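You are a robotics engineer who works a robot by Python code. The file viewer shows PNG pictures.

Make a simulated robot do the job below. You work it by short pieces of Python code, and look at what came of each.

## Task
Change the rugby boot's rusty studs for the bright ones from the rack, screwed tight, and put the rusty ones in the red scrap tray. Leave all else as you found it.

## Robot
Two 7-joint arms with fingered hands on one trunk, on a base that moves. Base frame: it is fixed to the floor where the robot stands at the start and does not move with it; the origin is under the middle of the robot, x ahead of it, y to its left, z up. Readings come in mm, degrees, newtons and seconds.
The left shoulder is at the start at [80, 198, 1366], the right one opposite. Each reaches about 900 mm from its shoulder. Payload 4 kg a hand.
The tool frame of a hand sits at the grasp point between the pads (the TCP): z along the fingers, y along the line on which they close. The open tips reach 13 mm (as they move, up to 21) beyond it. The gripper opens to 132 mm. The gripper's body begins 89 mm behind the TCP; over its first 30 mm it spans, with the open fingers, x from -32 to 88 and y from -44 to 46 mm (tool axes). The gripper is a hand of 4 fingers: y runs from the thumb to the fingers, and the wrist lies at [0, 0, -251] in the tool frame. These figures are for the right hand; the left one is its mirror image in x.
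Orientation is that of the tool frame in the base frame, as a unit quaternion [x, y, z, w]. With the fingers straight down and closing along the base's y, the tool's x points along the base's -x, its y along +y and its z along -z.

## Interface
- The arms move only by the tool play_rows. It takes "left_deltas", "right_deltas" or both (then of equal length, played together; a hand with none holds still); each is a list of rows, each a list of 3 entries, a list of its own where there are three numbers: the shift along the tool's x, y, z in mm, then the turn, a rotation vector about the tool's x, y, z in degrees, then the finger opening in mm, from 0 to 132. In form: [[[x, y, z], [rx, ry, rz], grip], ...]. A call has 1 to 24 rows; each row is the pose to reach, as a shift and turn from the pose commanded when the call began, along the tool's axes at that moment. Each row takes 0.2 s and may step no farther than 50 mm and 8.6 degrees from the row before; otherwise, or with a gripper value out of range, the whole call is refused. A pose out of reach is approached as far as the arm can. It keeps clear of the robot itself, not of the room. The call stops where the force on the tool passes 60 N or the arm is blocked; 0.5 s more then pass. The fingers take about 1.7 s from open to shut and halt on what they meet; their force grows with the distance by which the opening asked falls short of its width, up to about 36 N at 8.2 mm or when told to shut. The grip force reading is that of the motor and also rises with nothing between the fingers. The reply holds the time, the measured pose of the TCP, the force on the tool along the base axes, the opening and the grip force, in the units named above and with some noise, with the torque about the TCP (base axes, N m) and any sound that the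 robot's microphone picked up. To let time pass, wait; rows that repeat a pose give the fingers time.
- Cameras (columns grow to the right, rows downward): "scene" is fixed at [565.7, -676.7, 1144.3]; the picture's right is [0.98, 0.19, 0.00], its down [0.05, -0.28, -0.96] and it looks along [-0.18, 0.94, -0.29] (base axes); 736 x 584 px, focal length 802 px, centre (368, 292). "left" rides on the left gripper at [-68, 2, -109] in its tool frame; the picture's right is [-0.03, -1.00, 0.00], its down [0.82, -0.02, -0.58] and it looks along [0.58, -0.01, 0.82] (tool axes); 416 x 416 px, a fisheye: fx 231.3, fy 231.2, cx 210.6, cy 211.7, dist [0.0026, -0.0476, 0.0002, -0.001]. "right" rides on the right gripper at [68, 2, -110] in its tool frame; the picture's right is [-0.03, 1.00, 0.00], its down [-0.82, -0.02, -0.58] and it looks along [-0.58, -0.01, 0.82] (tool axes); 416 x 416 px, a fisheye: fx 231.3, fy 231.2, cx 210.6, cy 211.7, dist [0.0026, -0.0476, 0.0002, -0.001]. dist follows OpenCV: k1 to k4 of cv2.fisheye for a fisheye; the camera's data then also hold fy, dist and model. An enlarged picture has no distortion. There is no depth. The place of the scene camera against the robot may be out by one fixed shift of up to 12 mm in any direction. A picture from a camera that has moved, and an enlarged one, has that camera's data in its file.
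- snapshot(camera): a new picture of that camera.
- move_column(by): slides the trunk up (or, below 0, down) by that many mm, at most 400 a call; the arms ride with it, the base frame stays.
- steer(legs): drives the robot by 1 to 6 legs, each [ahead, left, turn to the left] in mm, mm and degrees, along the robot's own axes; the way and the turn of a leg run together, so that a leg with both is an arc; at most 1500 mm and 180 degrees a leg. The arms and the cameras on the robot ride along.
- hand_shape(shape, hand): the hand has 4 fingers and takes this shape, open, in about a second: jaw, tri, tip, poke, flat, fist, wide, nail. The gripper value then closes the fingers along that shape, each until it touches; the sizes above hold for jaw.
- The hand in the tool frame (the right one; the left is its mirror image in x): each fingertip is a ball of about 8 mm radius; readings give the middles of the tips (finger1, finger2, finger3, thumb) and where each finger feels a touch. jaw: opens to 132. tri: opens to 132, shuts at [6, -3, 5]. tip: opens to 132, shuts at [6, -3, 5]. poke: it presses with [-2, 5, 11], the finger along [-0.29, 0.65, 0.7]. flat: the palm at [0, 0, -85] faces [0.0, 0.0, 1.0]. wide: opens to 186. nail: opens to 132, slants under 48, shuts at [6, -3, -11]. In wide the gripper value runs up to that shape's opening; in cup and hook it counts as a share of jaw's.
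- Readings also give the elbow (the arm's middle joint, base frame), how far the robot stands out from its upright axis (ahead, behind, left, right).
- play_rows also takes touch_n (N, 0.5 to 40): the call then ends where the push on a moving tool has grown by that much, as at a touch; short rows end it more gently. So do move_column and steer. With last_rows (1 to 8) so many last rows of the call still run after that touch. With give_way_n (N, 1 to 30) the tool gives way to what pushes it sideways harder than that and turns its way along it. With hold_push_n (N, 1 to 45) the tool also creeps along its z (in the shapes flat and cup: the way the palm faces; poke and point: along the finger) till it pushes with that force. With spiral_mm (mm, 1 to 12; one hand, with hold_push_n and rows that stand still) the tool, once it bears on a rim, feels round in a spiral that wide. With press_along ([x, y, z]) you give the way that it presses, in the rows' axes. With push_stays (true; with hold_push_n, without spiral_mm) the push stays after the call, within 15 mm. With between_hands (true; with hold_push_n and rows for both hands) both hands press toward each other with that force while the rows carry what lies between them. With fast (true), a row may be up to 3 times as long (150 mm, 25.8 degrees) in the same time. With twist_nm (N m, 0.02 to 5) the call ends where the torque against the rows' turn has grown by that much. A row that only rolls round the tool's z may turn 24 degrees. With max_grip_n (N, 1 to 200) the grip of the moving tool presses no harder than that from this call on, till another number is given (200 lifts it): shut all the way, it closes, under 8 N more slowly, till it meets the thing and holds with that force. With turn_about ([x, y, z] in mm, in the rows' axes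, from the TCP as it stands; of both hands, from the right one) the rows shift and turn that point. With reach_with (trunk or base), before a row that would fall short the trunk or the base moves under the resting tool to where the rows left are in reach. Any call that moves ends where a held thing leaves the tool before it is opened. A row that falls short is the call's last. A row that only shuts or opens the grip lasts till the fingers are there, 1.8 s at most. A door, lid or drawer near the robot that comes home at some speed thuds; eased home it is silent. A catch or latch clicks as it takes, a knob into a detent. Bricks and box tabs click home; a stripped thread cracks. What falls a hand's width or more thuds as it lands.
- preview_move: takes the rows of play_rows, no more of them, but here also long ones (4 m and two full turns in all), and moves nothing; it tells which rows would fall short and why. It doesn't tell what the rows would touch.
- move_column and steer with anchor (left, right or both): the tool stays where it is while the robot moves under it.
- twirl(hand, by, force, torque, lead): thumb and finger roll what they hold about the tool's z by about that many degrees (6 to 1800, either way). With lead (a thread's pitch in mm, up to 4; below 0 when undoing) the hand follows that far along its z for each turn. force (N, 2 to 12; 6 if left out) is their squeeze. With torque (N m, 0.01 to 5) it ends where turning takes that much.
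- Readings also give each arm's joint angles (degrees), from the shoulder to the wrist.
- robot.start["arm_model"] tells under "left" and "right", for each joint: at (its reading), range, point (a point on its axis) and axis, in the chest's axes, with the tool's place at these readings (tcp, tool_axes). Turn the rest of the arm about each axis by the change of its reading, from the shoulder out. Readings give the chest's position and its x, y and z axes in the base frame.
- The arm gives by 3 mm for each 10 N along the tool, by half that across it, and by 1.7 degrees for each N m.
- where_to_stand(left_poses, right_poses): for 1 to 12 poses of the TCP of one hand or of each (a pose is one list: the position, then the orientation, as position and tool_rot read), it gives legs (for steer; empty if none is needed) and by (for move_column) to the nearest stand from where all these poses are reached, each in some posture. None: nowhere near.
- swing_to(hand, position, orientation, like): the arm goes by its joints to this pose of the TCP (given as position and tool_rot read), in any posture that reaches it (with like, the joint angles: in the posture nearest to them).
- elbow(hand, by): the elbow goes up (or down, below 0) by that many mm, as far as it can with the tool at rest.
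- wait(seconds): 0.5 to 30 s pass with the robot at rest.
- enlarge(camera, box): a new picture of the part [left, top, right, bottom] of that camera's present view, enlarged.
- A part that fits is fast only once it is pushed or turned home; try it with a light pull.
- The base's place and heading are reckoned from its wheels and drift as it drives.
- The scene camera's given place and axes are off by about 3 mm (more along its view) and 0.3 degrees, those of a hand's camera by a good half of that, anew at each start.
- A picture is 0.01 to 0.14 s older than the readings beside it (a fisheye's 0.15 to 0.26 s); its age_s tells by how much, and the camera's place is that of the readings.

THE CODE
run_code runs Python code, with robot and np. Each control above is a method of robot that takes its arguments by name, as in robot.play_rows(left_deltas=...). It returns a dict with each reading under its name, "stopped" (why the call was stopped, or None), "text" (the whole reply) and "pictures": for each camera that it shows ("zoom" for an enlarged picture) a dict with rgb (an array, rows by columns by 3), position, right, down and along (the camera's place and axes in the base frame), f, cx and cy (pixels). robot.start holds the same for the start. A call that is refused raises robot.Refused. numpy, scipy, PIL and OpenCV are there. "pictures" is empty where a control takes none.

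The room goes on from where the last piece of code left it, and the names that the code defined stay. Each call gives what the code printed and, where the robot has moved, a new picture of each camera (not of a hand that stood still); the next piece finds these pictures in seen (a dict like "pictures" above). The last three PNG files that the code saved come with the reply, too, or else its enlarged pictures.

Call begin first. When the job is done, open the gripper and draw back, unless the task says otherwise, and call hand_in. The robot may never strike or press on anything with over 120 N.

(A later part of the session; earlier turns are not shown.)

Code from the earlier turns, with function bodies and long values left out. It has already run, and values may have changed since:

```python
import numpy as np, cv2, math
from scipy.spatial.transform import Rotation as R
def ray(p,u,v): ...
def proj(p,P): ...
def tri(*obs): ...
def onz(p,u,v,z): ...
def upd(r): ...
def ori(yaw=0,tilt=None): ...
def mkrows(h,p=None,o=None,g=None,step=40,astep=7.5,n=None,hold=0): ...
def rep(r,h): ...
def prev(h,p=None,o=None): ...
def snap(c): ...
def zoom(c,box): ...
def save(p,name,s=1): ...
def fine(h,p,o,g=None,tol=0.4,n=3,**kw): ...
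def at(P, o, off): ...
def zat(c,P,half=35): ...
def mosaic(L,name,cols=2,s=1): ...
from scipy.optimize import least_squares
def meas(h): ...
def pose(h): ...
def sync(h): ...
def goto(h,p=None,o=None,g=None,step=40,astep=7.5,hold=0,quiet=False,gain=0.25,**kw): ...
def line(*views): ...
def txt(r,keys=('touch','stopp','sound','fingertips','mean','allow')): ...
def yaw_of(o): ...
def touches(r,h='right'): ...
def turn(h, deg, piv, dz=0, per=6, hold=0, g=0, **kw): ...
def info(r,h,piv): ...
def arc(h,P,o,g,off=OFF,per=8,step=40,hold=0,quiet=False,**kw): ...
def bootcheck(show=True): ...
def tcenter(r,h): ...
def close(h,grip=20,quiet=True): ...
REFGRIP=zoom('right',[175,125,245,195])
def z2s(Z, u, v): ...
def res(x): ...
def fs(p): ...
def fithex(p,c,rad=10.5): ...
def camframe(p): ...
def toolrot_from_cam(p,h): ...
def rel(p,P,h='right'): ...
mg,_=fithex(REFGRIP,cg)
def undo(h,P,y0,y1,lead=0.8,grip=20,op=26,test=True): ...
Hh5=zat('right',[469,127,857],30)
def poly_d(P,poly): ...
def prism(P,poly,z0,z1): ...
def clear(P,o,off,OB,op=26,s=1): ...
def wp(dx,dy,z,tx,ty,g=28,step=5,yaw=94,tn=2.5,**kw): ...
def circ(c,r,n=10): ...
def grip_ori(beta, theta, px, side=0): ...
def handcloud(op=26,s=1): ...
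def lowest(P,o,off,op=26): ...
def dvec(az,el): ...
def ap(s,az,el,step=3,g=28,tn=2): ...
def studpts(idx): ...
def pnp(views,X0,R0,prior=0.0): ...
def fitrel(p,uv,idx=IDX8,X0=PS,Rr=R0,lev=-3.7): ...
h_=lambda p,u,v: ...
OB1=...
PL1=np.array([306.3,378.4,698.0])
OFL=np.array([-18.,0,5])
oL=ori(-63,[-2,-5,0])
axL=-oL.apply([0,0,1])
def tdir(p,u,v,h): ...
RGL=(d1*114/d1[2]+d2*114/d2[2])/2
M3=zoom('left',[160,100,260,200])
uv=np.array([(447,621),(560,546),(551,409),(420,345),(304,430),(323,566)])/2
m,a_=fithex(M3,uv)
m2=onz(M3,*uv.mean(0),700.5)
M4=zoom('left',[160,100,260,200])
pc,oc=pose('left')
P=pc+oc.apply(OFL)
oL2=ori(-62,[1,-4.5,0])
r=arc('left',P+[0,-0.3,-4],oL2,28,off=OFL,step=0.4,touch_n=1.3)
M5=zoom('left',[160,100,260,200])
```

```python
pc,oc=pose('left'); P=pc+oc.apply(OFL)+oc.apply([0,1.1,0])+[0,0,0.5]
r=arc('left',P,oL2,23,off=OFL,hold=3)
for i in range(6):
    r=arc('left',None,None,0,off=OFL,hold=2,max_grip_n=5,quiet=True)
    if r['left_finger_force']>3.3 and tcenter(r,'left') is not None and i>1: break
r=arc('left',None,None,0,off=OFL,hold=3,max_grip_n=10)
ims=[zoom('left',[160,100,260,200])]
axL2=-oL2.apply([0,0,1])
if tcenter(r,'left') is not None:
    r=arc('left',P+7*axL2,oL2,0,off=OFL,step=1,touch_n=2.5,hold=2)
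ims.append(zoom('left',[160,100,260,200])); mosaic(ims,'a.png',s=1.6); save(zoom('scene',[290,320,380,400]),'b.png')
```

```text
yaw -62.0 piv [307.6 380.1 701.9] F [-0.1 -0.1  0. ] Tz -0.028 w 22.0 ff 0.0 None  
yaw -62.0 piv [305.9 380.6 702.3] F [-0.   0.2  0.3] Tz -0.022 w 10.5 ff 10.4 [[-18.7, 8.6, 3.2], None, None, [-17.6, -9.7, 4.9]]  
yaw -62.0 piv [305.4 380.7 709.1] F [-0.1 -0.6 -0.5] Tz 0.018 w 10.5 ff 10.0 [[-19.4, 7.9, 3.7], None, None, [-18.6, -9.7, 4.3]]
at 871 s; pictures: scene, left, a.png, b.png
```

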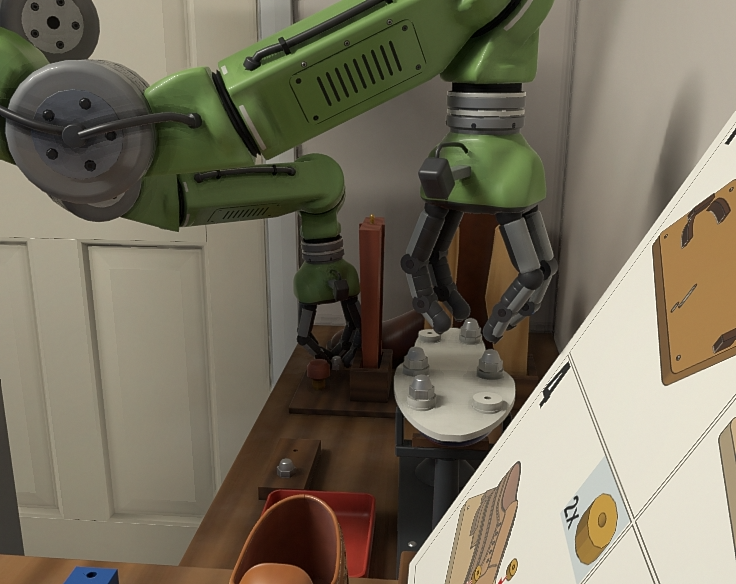

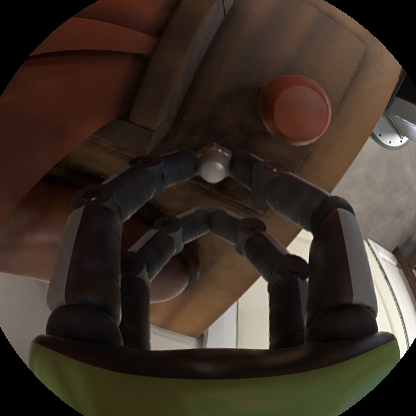

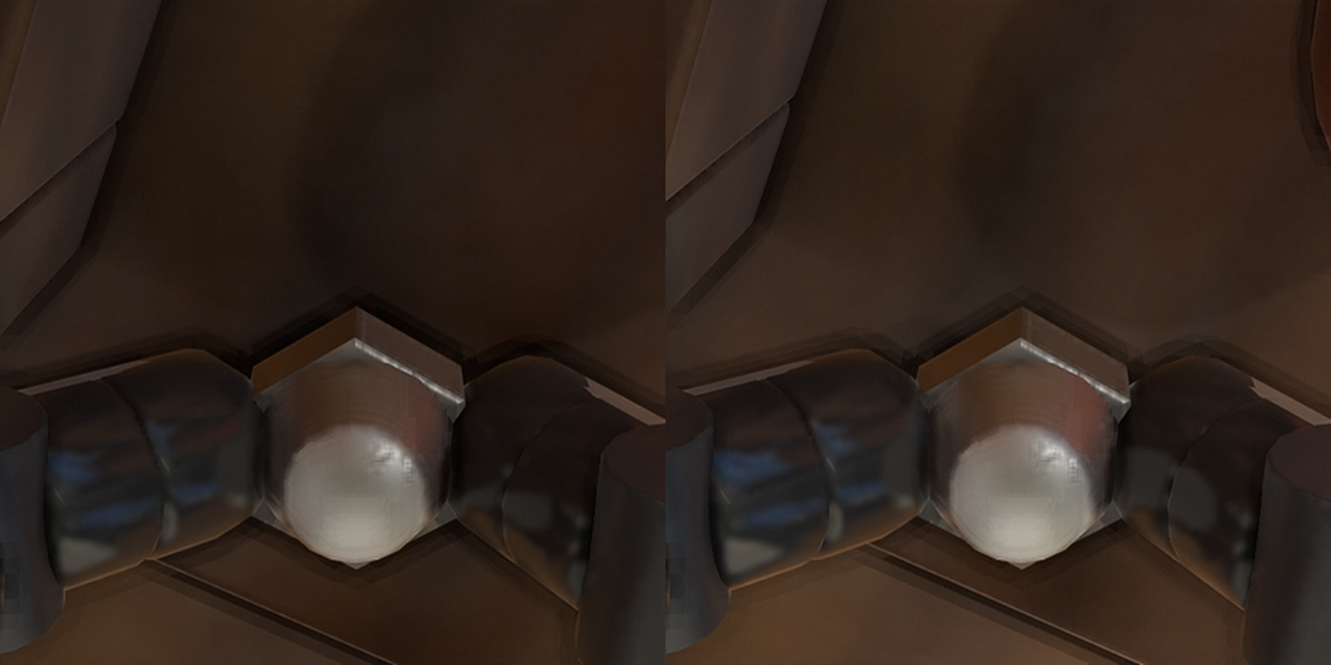

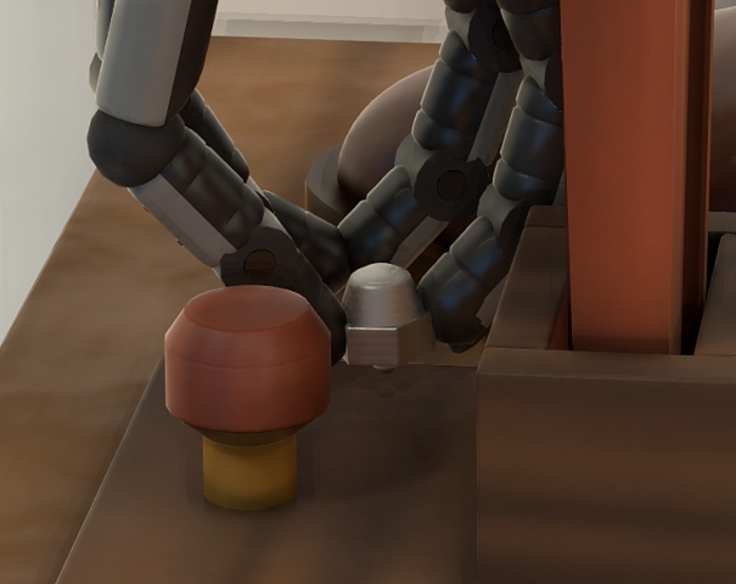

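```python
r=arc('left',P+50*axL2,oL2,0,off=OFL,step=3,touch_n=2.5)
if not r['stopped']: r=arc('left',P+160*axL2,oL2,0,off=OFL,step=6,touch_n=3)
if not r['stopped']:
    r=upd(robot.move_column(by=110,touch_n=6)); print(r['stopped'],r['trunk travel left (down, up)']); sync('left'); sync('right')
    pc,oc=pose('left'); Pn=pc+oc.apply(OFL); print(Pn)
    r=arc('left',[Pn[0],Pn[1],990],oL2,0,off=OFL,step=10); print(r['left_joint angles'])
    oH=R.from_euler('z',62+20,degrees=True)*oL2
    prev('left',at([400,340,990],oL2,OFL),oL2)
```

```text
yaw -62.0 piv [301.6 379.5 751.2] F [0.1 0.3 1.2] Tz 0.006 w 10.5 ff 10.1 [[-18.8, 7.5, 4.4], None, None, [-17.1, -9.6, 5.7]]  
yaw -62.0 piv [294.4 376.8 862.1] F [ 0.1  0.8 -0.3] Tz -0.019 w 10.1 ff 9.7 [[-19.1, 8.9, 4.3], None, None, [-17.5, -9.8, 5.3]]  
None [-840.0, 0.0]
[293.2 376.5 965.1]
yaw -61.9 piv [293.8 376.6 989.2] F [ 0.3 -0.1 -0.3] Tz 0.016 w 10.1 ff 10.2 [[-18.9, 9.4, 4.4], None, None, [-18.0, -10.3, 5.7]]  
[46.0, -40.1, 56.3, 99.0, 60.1, -144.6, 40.7]
every row is in reach
left fingertips at the last pose, as now bent (base frame): [[412.0, 347.0, 991.0], [388.0, 375.0, 990.0], [378.0, 370.0, 990.0], [387.0, 334.0, 989.0]]
at 887 s; pictures: scene, right, left
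```

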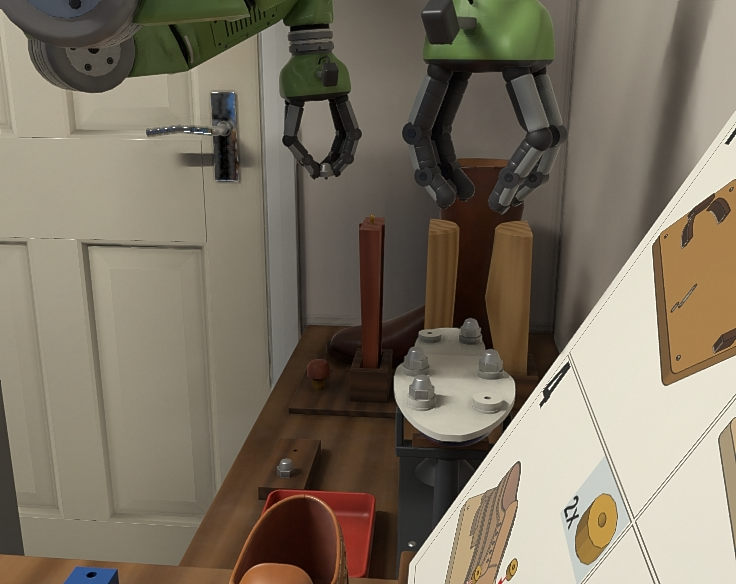

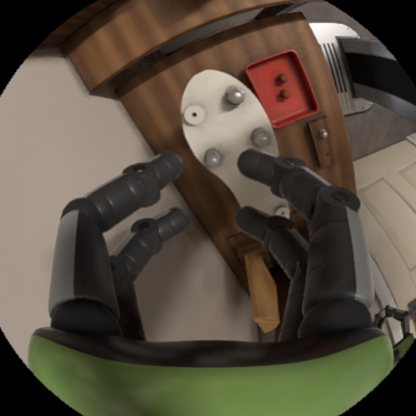

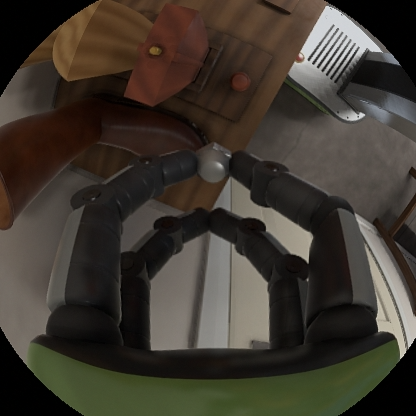

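```python
def oh(yaw): return R.from_euler('z',yaw+62,degrees=True)*oL2
r=arc('right',[520,-130,1000],ori(70),28,step=20,quiet=True)
r=arc('left',[380,340,990],oL2,0,off=OFL,step=15)
r=arc('left',[450,230,985],oL2,0,off=OFL,step=15)
r=arc('left',[462,150,950],oh(-82),0,off=OFL,step=15,touch_n=5); print(r['left_joint angles'])
N1=zat('scene',[462,150,948],18); N1h=zoom('left',[178,125,248,195])
save(N1,'a.png',1.3); save(N1h,'b.png',2)
```

```text
yaw -61.9 piv [381.4 340.  988.7] F [ 0.6 -0.5 -0.1] Tz -0.005 w 10.1 ff 9.9 [[-18.6, 8.9, 3.2], None, None, [-18.1, -9.8, 4.7]]  
yaw -61.9 piv [450.3 230.1 984.5] F [0.3 0.  1.2] Tz -0.005 w 10.1 ff 10.4 [[-19.7, 8.3, 4.3], None, None, [-17.9, -9.5, 4.8]]  
yaw -81.9 piv [461.6 150.5 948.7] F [ 1.   0.7 -0.9] Tz 0.000 w 10.1 ff 10.3 [[-19.2, 9.2, 4.4], None, None, [-18.7, -9.8, 5.1]]  
[-4.3, -21.4, 53.0, 76.6, 47.5, -130.6, 59.8]
at 897 s; pictures: scene, right, left, a.png, b.png
```

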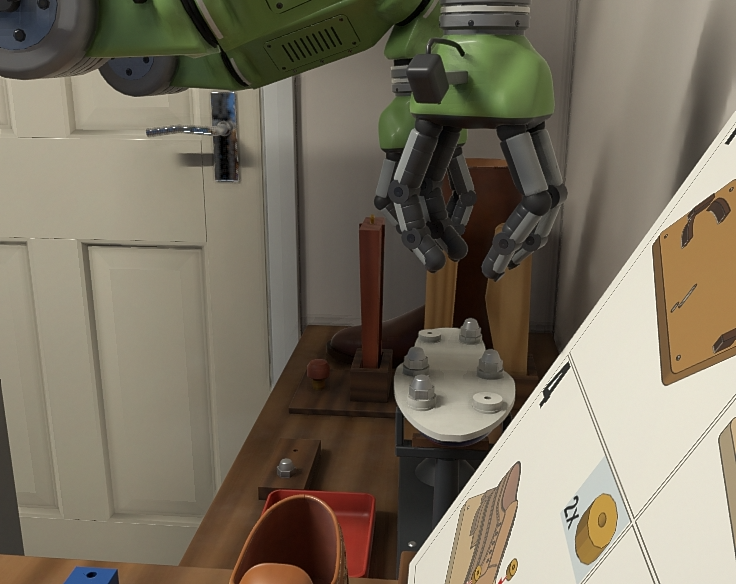

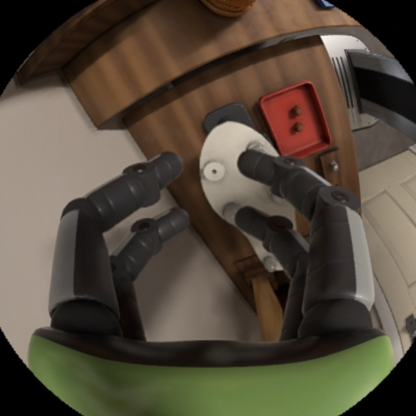

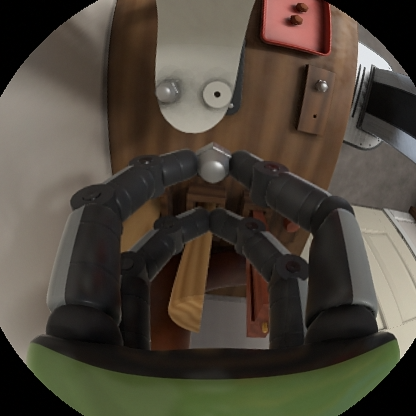

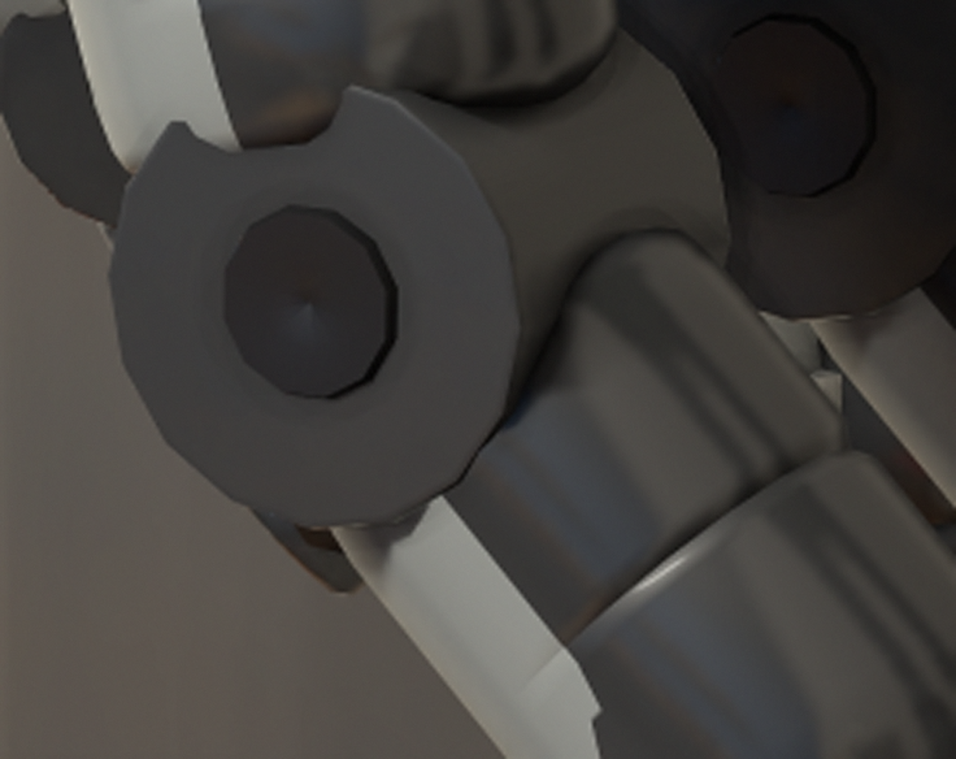

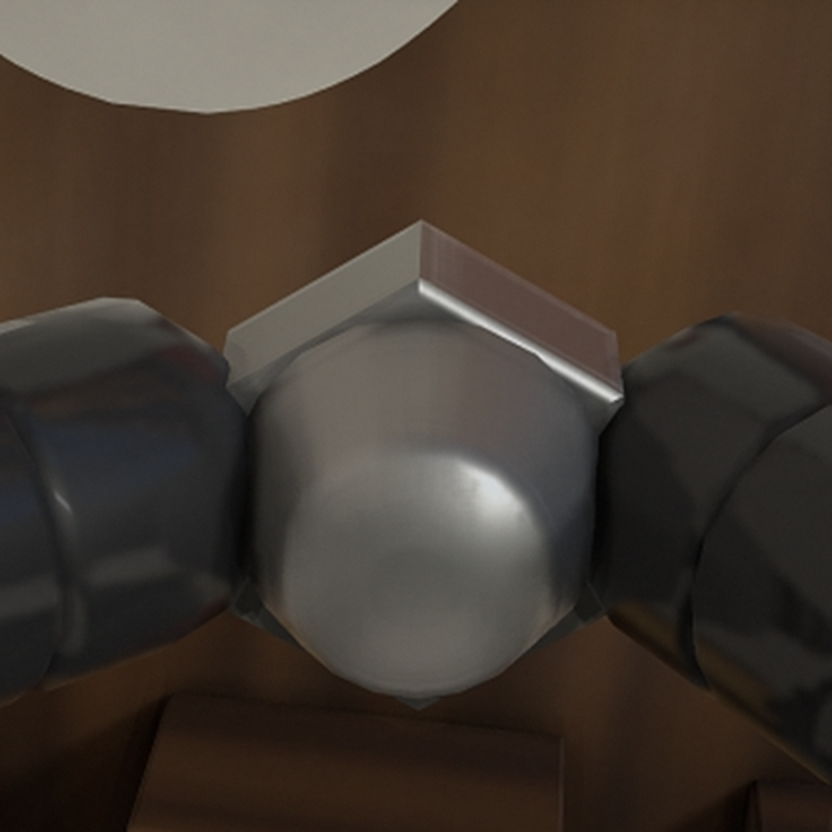

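```python
r=arc('right',[390,-130,980],ori(70),28,step=20,quiet=True)
N1=zat('scene',[462,150,948],18); save(N1,'a.png',1.3)
uv=np.array([(421,710),(610,618),(624,399),(420,281),(225,387),(231,607),(616,334),(421,220),(229,331)])/2
IDXf=[(i,0) for i in range(6)]+[(2,1),(3,1),(4,1)]
pc,oc=pose('left'); P=pc+oc.apply(OFL)
Xs,Rs=pnp([(N1h,IDXf,uv)],P,R.from_euler('z',98,degrees=True))
print('axis in tool',oc.inv().apply(Rs.apply([0,0,1])).round(3).tolist(),'centre rel tips',rel(N1h,Xs,'left')-RGL)
uvr=np.array([(409,731),(602,636),(593,419),(417,312),(222,418),(229,635),(589,359),(418,251),(225,357)])/2
Xr,Rr_=pnp([(REFGRIP,IDXf,uvr)],mg,R.from_euler('z',25,degrees=True))
```

```text
hex top centre [459.7 148.1 953.5] axis [-0.052, 0.016, 0.999] az 162.8 tilt 3.1 rms 1.69
axis in tool [0.002, 0.028, -1.0] centre rel tips [-0.5 -0.5 -5. ]
hex top centre [540.7 -69.  973.8] axis [-0.023, 0.014, 1.0] az 148.3 tilt 1.5 rms 3.02
at 898 s; pictures: scene, right, a.png
```

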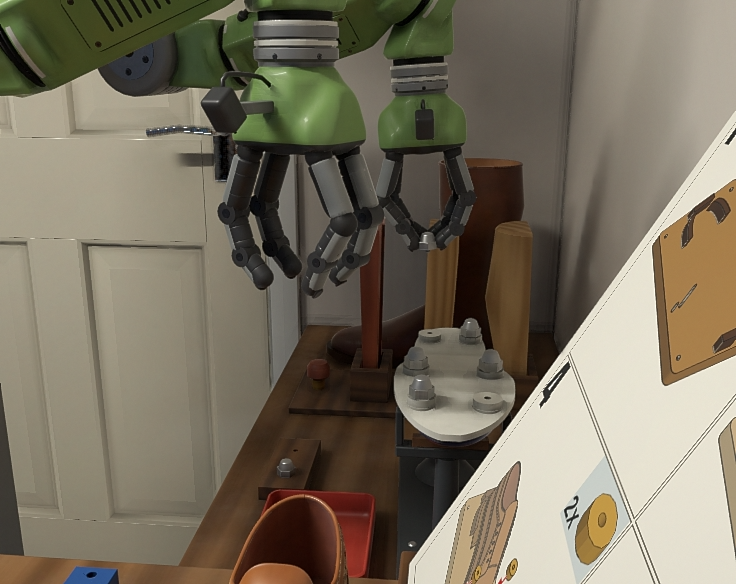

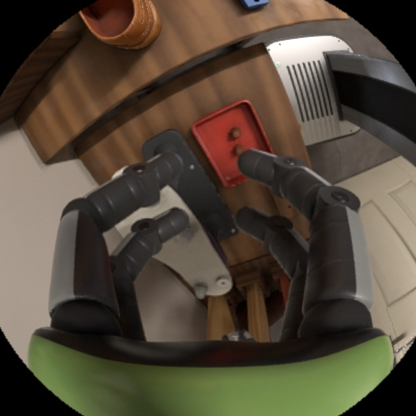

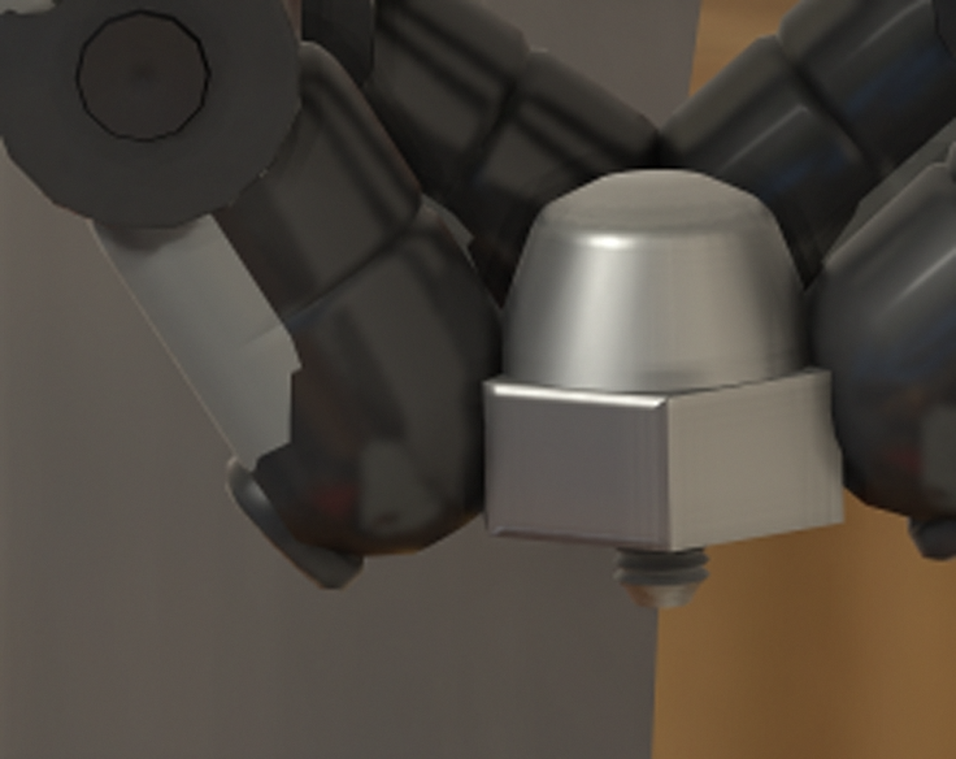

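```python
oB=ori(-62,[0.5,-2.2,0])
def oh(yaw): return R.from_euler('z',yaw+62,degrees=True)*oB
r=arc('left',None,None,0,off=OFL,hold=3,max_grip_n=20)
HH=np.array([468.8,126.8,856.5])
r=arc('left',[HH[0],HH[1],930],oh(35),0,off=OFL,step=10,touch_n=4); print(r['left_joint angles'])
N2=zoom('left',[170,100,260,190])
r=arc('left',[HH[0],HH[1],897],oh(35),0,off=OFL,step=4,touch_n=2); print(r['left_joint angles'])
N3=zoom('left',[170,105,260,195]); save(N2,'a.png',2); save(N3,'b.png',2); N3s=zat('scene',[469,127,872],25); save(N3s,'c.png',1.3)
```

```text
yaw -81.8 piv [461.8 151.4 948.7] F [-0.2  0.1 -0.1] Tz 0.024 w 10.2 ff 20.4 [[-19.6, 9.2, 4.1], None, None, [-17.0, -9.0, 4.0]]  
yaw 34.9 piv [469.2 127.1 928.6] F [ 0.8  0.2 -1.1] Tz 0.045 w 10.2 ff 19.7 [[-19.4, 8.8, 4.0], None, None, [-17.7, -9.2, 3.6]]  
[-13.5, -28.6, 90.9, 24.4, 31.9, -106.8, 172.5]
yaw 34.8 piv [467.6 127.1 895.5] F [-0.6 -0.6 -0.4] Tz -0.017 w 10.2 ff 19.5 [[-19.2, 8.7, 4.0], None, None, [-17.7, -8.3, 4.9]]  
[-13.5, -26.3, 84.6, 25.5, 30.0, -102.7, 170.6]
at 906 s; pictures: scene, left, a.png, b.png, c.png
```

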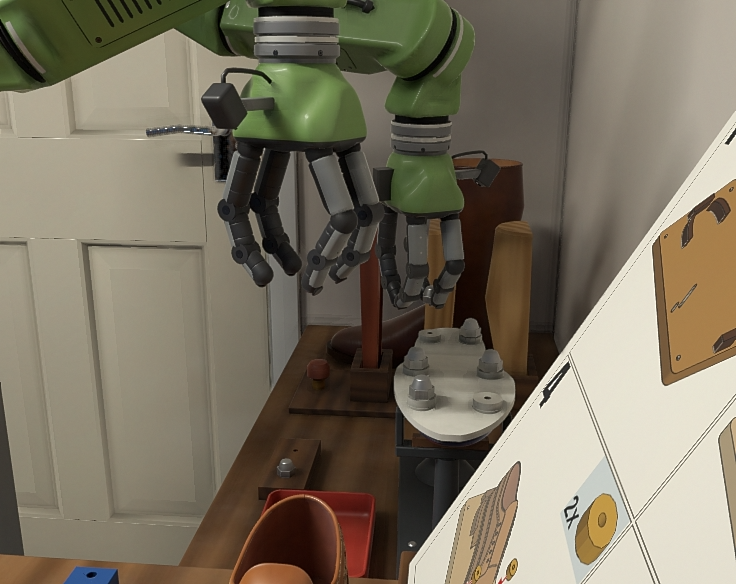

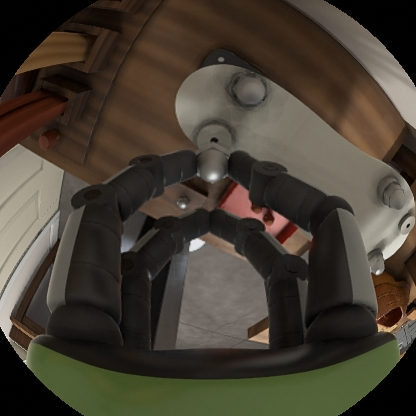

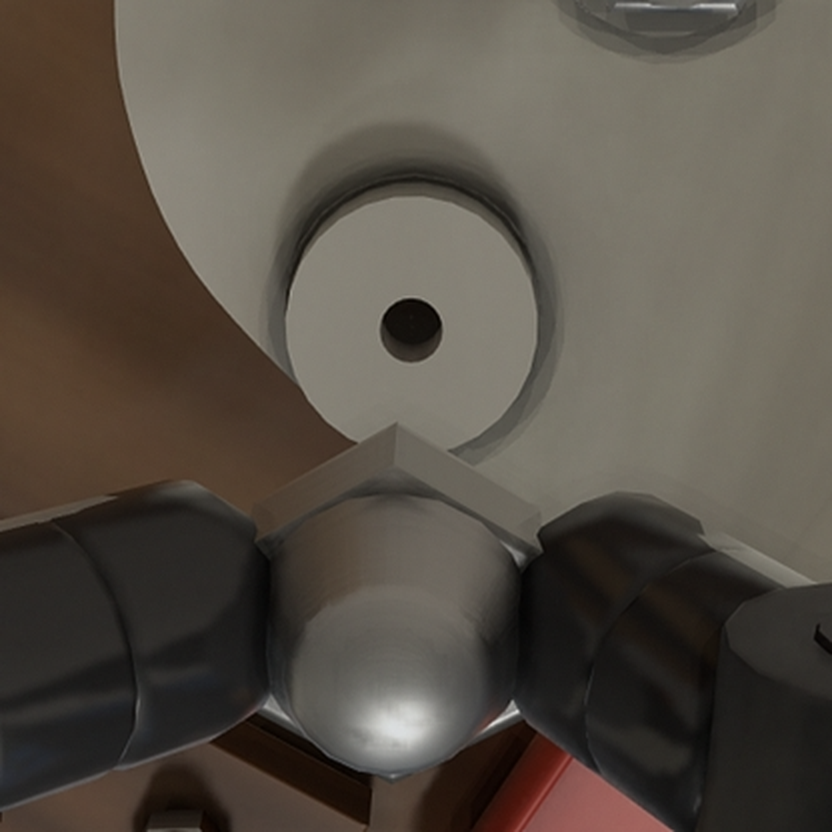

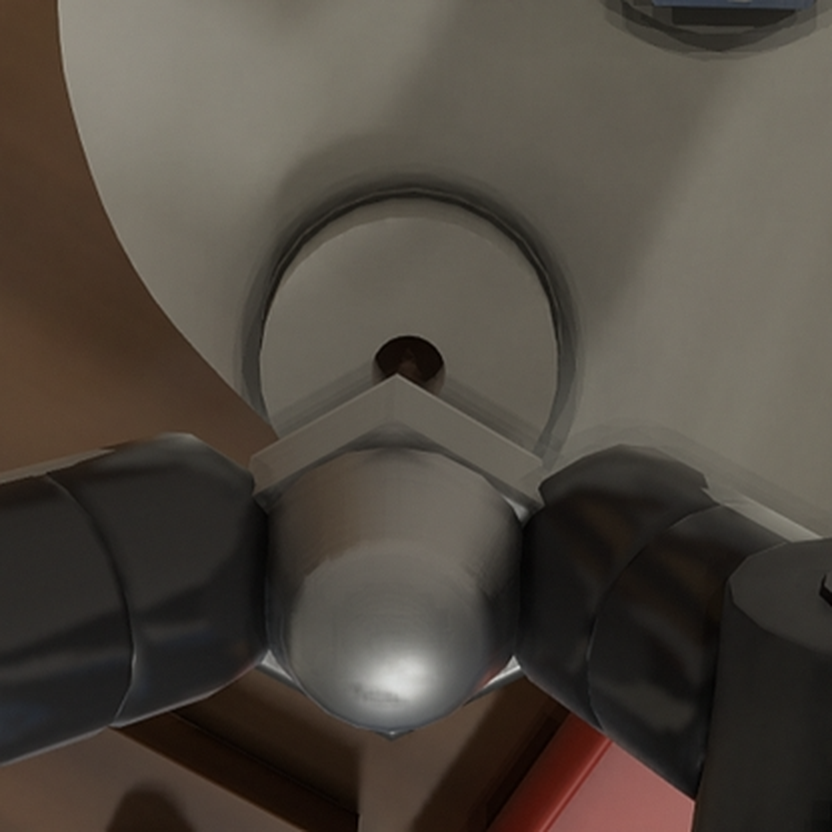

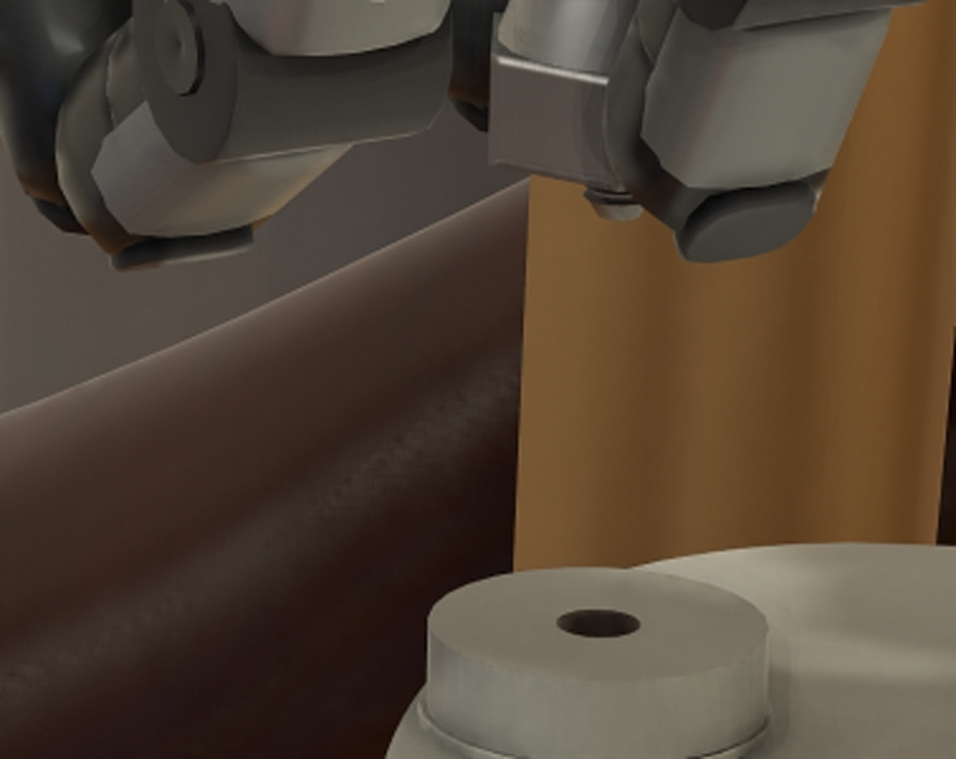

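```python
print('hole',tri((N2,411/2,330/2),(N3,409/2,372/2),(N1h,*proj(N1h,HH))) , onz(N2,411/2,330/2,856.5),onz(N3,409/2,372/2,856.5))
# boss diameter as a depth check (23.8 mm)
for z in (856.5,858.5):
    print(z,np.linalg.norm(onz(N3,260/2,372/2,z)-onz(N3,559/2,372/2,z)),np.linalg.norm(onz(Hh5,200/1.5,328/1.5,z)-onz(Hh5,442/1.5,328/1.5,z)))
Hl=onz(N3,409/2,372/2,857)
q=fs(N3s); o_,d_=ray(q,598/1.3,623/1.3); w=Hl-o_; q['position']=q['position']+(w-(w@d_)*d_)
# ray to the hexagon's underside centre in the hand camera, from the earlier sharp picture
tipdir=rel(N1h,Xs+Rs.apply([0,0,-11.7]),'left'); Mt=toolrot_from_cam(N3,'left'); dw=Mt@tipdir
o2,d2=ray(q,615/1.3,214/1.3)
A=np.array([dw,-d2]).T; t,res,_,_=np.linalg.lstsq(A,o2-N3['position'],rcond=None)
tip=N3['position']+t[0]*dw; tip2=o2+t[1]*d2; print('scale',t[0],'tip',tip,tip2,'hole',Hl,'diff',Hl-tip,Hl-tip2)
```

```text
hole (array([468.9, 126.9, 854.5]), array([1.4, 1.2, 0.1])) [469.1 125.8 856.5] [469.6 128.5 856.5]
856.5 23.933956676615463 24.069943090071842
858.5 23.620889879014253 23.841358635275355
scale 1.0062176240776026 tip [470.1 128.4 887.5] [470.3 128.4 887.4] hole [469.8 128.6 857. ] diff [ -0.3   0.2 -30.5] [ -0.5   0.2 -30.4]
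at 906 s; pictures: none, as the robot has not moved
```

```python
print(pose('left'))
print(meas('left'))
```

```text
(array([454.1, 116.3, 901.8]), Rotation.from_matrix(array([[-0.8, -0.6, -0. ],
                            [-0.6,  0.8,  0. ],
                            [-0. ,  0. , -1. ]])))
(array([452.9, 116.6, 900.4]), Rotation.from_matrix(array([[-0.8, -0.6, -0. ],
                            [-0.6,  0.8,  0. ],
                            [-0. ,  0. , -1. ]])))
at 906 s; pictures: none, as the robot has not moved
```

```python
np.set_printoptions(precision=1,suppress=True)
s=snap('scene'); l=snap('left')
z1=zoom('scene',[385,255,485,355]); z2=zoom('left',[160,110,260,210])
save(s,'a.png',1.5); mosaic([z1,z2],'b.png'); save(l,'c.png',2)
r=robot.wait(seconds=0.5); upd(r); print(r['text'])
```

```text
time_s: 906.2
left_position: [452.8, 116.6, 900.5]
left_tool_rot: [-0.299, 0.954, 0.021, -0.003]
left_ft_force: [0.4, 0.6, -0.5]
left_mean force: [-0.17, -0.09, -0.14]
left_torque: [-0.01, -0.02, 0.02]
left_gripper_width: 10.2
left_finger_force: 20.6
left_shape: tip
left_fingertips: [[-17.9, 14.0, 6.0], [17.5, 4.9, 4.1], [17.9, -3.2, 4.0], [-18.1, -14.0, 4.2]]
left_touch: [[-18.9, 9.1, 3.8], -, -, [-17.8, -9.3, 4.1]]
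left_joint angles: [-13.5, -26.4, 84.6, 25.5, 30.0, -102.7, 170.6]
left_elbow: [164.4, 175.4, 1226.0]
right_position: [398.1, -113.3, 986.2]
right_tool_rot: [-0.575, 0.818, -0.001, -0.001]
right_ft_force: [0.7, 0.5, 0.0]
right_mean force: [-0.1, 0.26, -0.17]
right_torque: [-0.02, -0.05, 0.0]
right_gripper_width: 30.0
right_finger_force: 0.1
right_shape: tip
right_fingertips: [[18.6, 22.1, 4.7], [-18.4, 22.2, 4.3], [-18.5, -21.3, 4.3], [18.4, -21.9, 5.4]]
right_joint angles: [-15.1, -27.1, 54.4, 86.9, 116.5, 151.6, -28.4]
right_elbow: [109.6, -189.9, 1145.4]
trunk travel left (down, up): [-842.0, -3.0]
robot x, y, heading: [-0.7, 0.5, -0.1]
stands out: [538.0, 275.0, 280.0, 283.0]
chest position: [2.1, 0.2, 1429.1]
chest axes: [[1.0, 0.0, -0.0015], [0.0, 1.0, 0.0], [0.0015, 0.0, 1.0]]
stops so far: 1
at 906 s; pictures: scene, a.png, b.png, c.png
```

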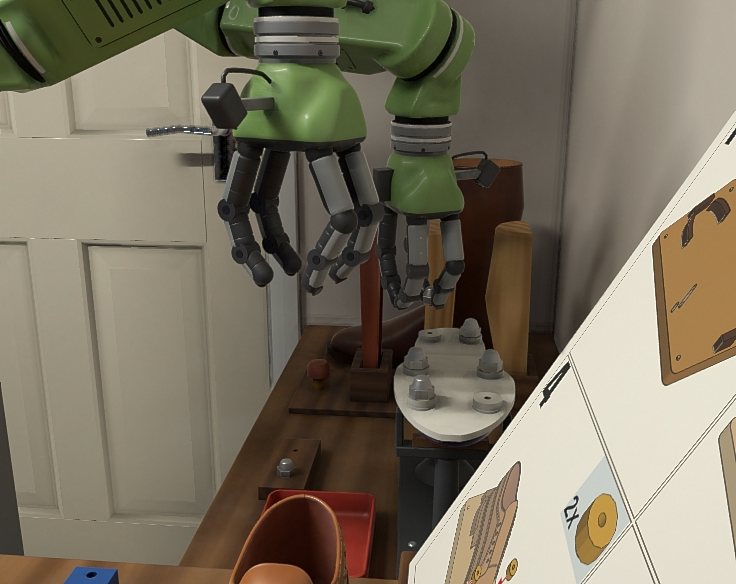

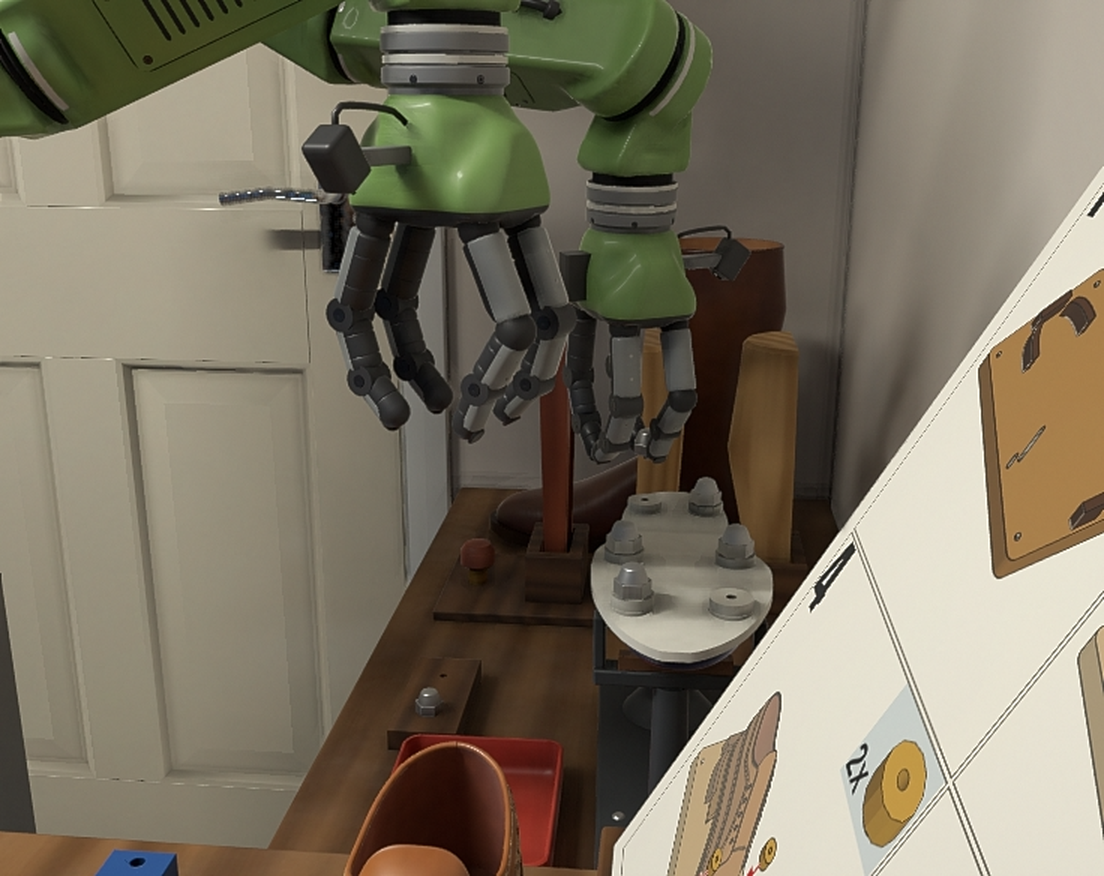

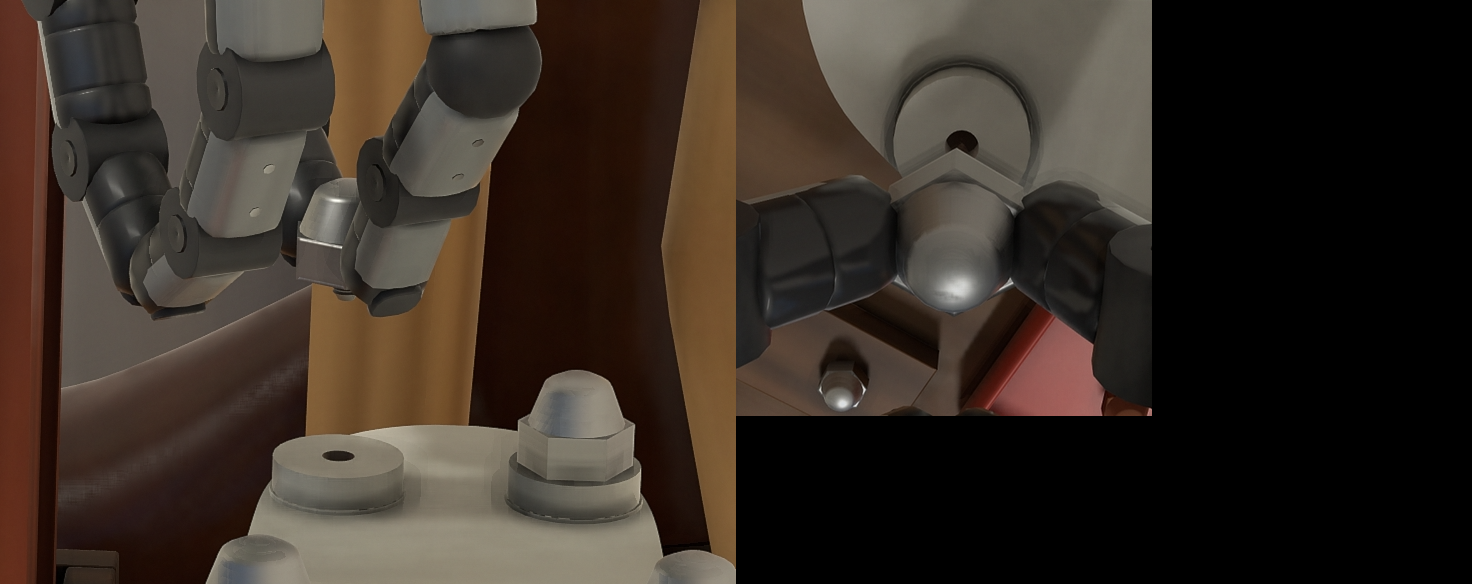

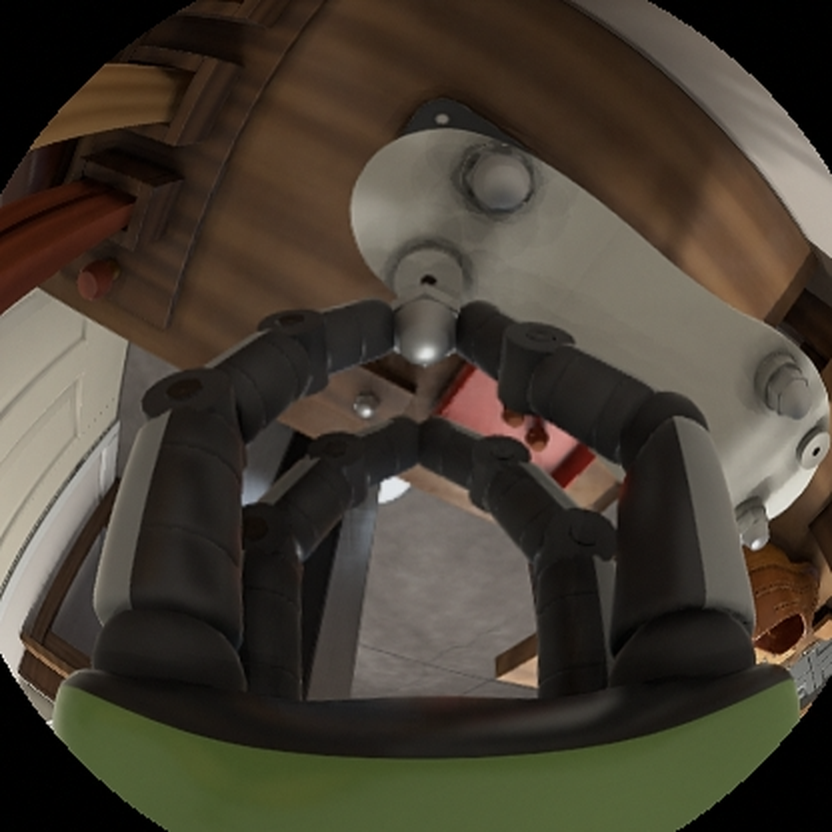

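```python
PB=np.array([468.4,127.0,871.5])
r=arc('left',PB,oh(35),0,off=OFL,step=4,hold=2,touch_n=3)
z1=zoom('scene',[400,295,460,355]); z2=zoom('left',[170,115,255,200])
mosaic([z1,z2],'b.png')
```

```text
yaw 34.8 piv [468.2 128.3 869.6] F [ 0.5  0.1 -0.5] Tz 0.024 w 10.2 ff 19.9 [[-19.2, 9.0, 3.6], None, None, [-18.2, -9.1, 3.6]]
at 908 s; pictures: scene, left, b.png
```

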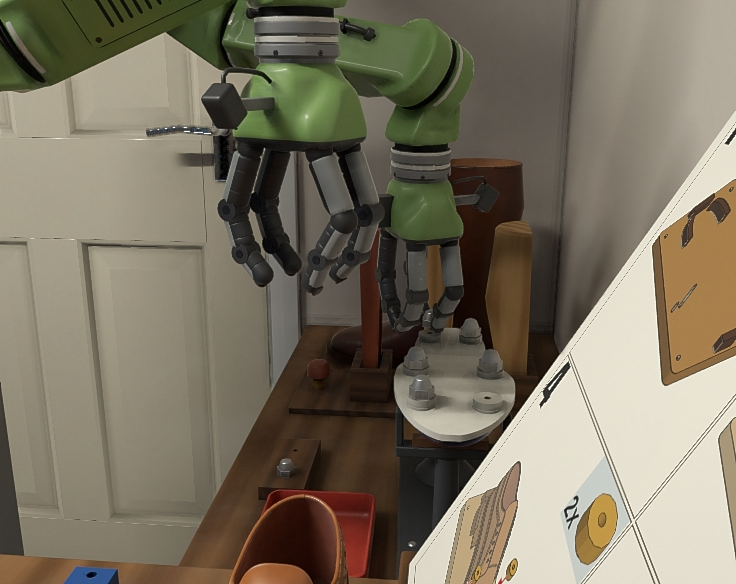

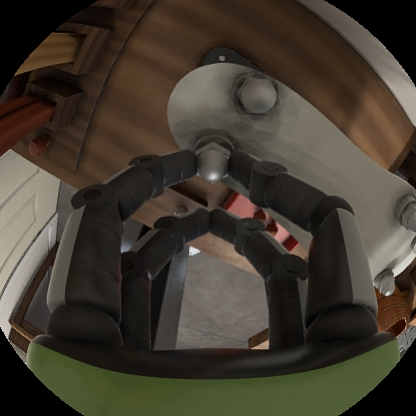

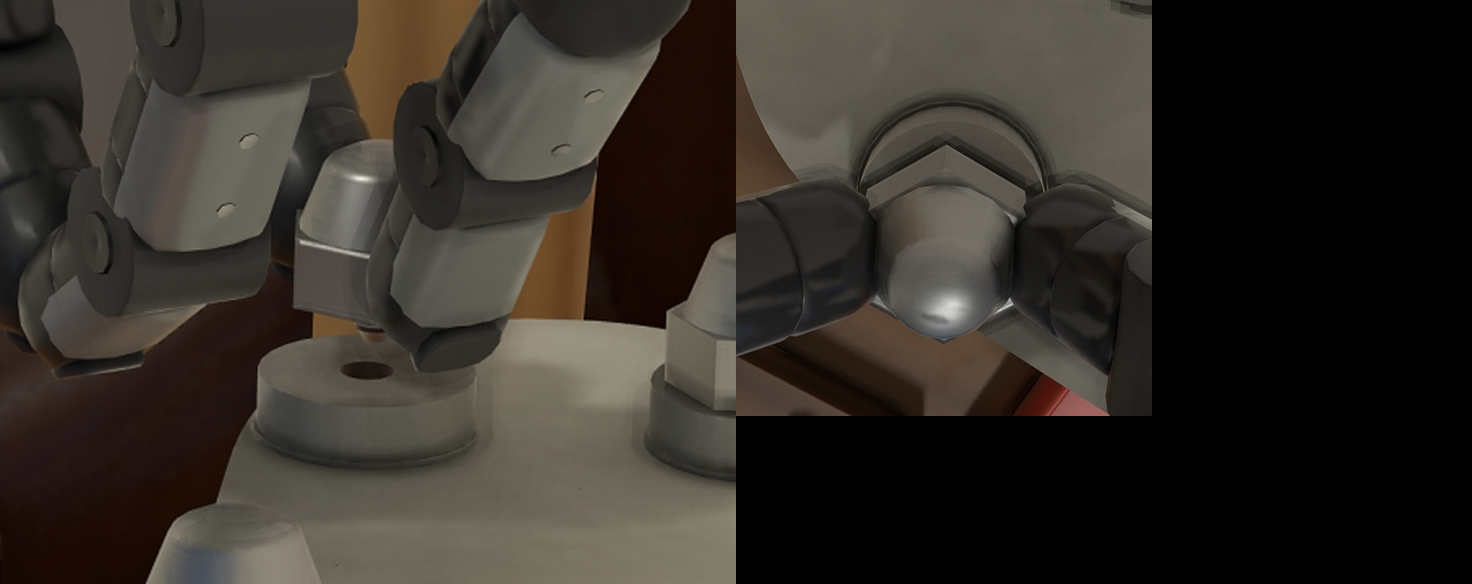

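```python
z1=zoom('scene',[412,310,448,346]); z2=zoom('left',[185,125,245,185])
save(z1,'a.png',1.5); save(z2,'b.png',2.2)
print(z1['rgb'].shape,z2['rgb'].shape)
```

```text
(584, 736, 3) (416, 416, 3)
at 908 s; pictures: a.png, b.png
```

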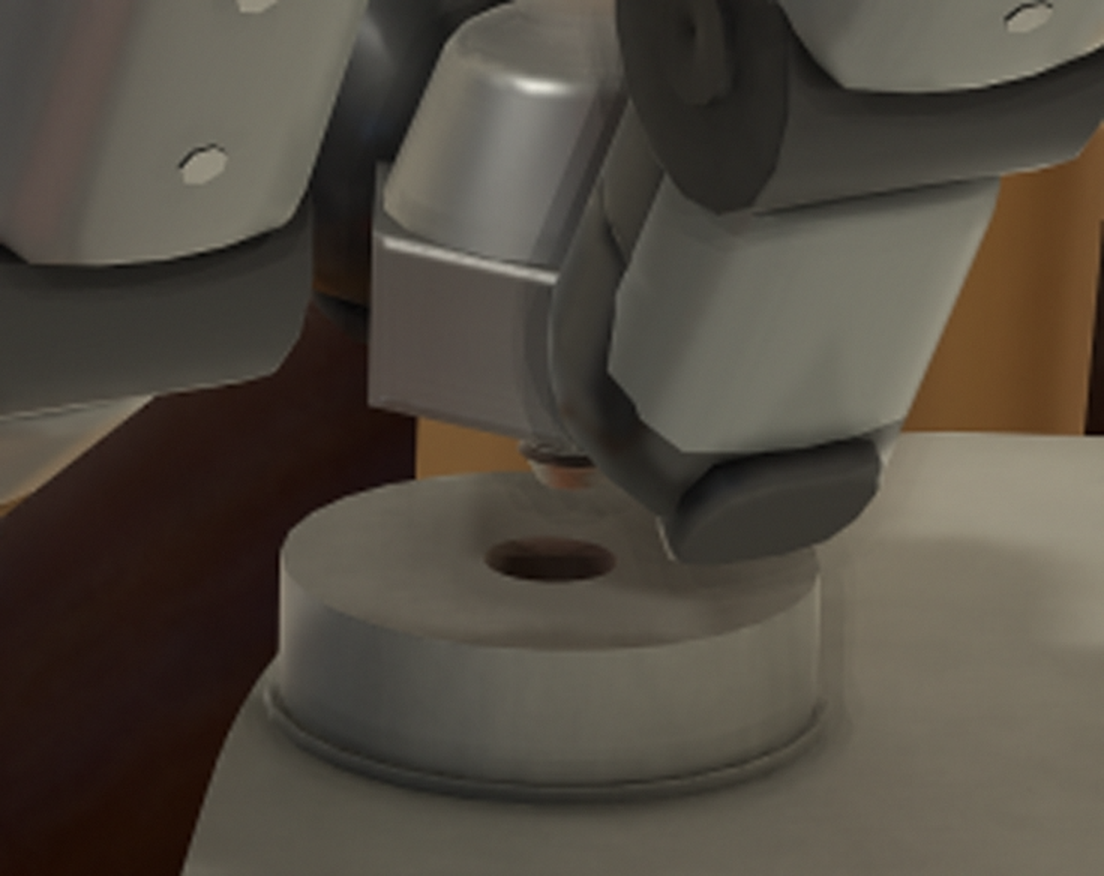

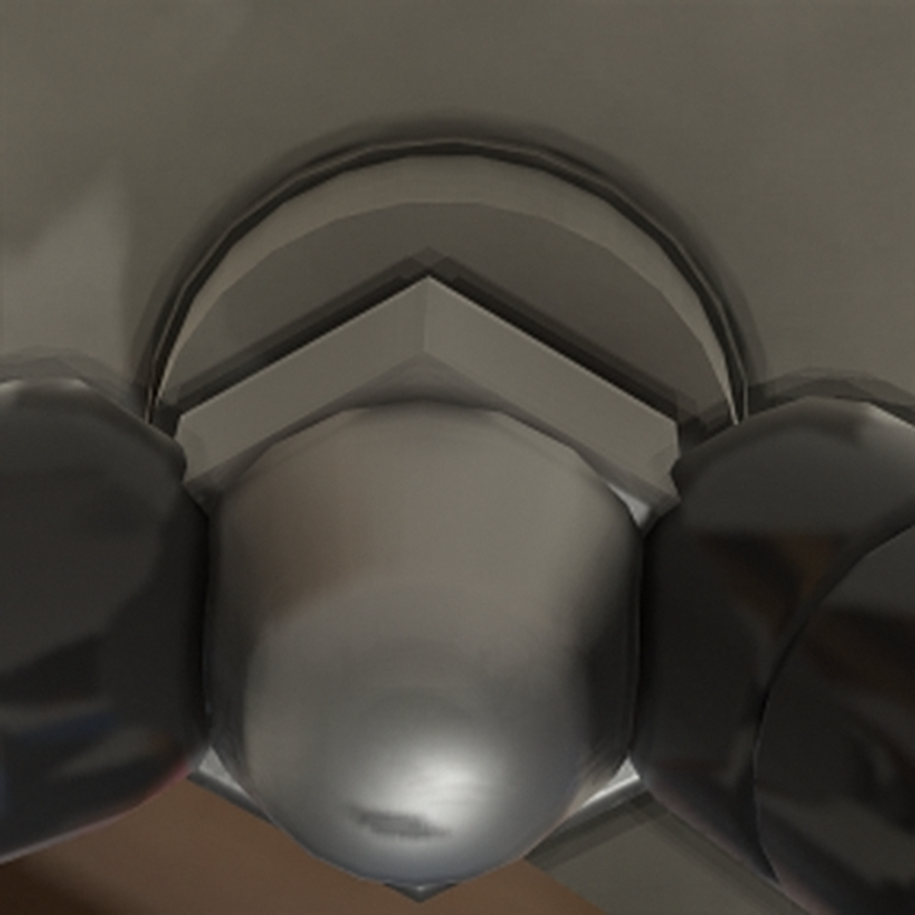

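```python
def px(u,v,s): return ((u+.5)/s-.5,(v+.5)/s-.5)
# left camera: hex bottom corners, boss rim
s=2.2
hb=[px(180,413,s),px(430,276,s),px(678,421,s)]
cz=z2['position'][2]
def hexz(z):
    P=np.array([onz(z2,*q,z) for q in hb]); return np.linalg.norm(P[0]-P[2]),P
d,_=hexz(cz-100); zh=cz-100*18.2/d; d,P=hexz(zh)
mid=(P[0]+P[2])/2; dirv=P[1]-mid; print('corner height',np.linalg.norm(dirv)); cen=mid-dirv/np.linalg.norm(dirv)*5.25
print('hex bottom centre',cen)
rim=[px(*q,s) for q in [(160,415),(185,350),(245,272),(310,226),(380,204),(450,201),(520,208),(590,243),(660,295),(710,360),(733,420)]]
def circ(z):
    P=np.array([onz(z2,*q,z) for q in rim])
    f=lambda x: np.linalg.norm(P[:,:2]-x[:2],axis=1)-x[2]
    so=least_squares(f,np.r_[P.mean(0)[:2],12]); return so.x,np.abs(so.fun).max()
for dz in (6,7,8,9,10):
    print(dz,np.round(circ(zh-dz)[0],2).tolist(),circ(zh-dz)[1].round(2))
```

```text
corner height 5.154121448515541
hex bottom centre [471.4 128.1 868.1]
6 [471.61, 127.73, 11.44] 0.17
7 [471.28, 127.52, 11.54] 0.17
8 [470.96, 127.32, 11.63] 0.18
9 [470.63, 127.11, 11.72] 0.18
10 [470.31, 126.9, 11.82] 0.18
at 908 s; pictures: none, as the robot has not moved
```

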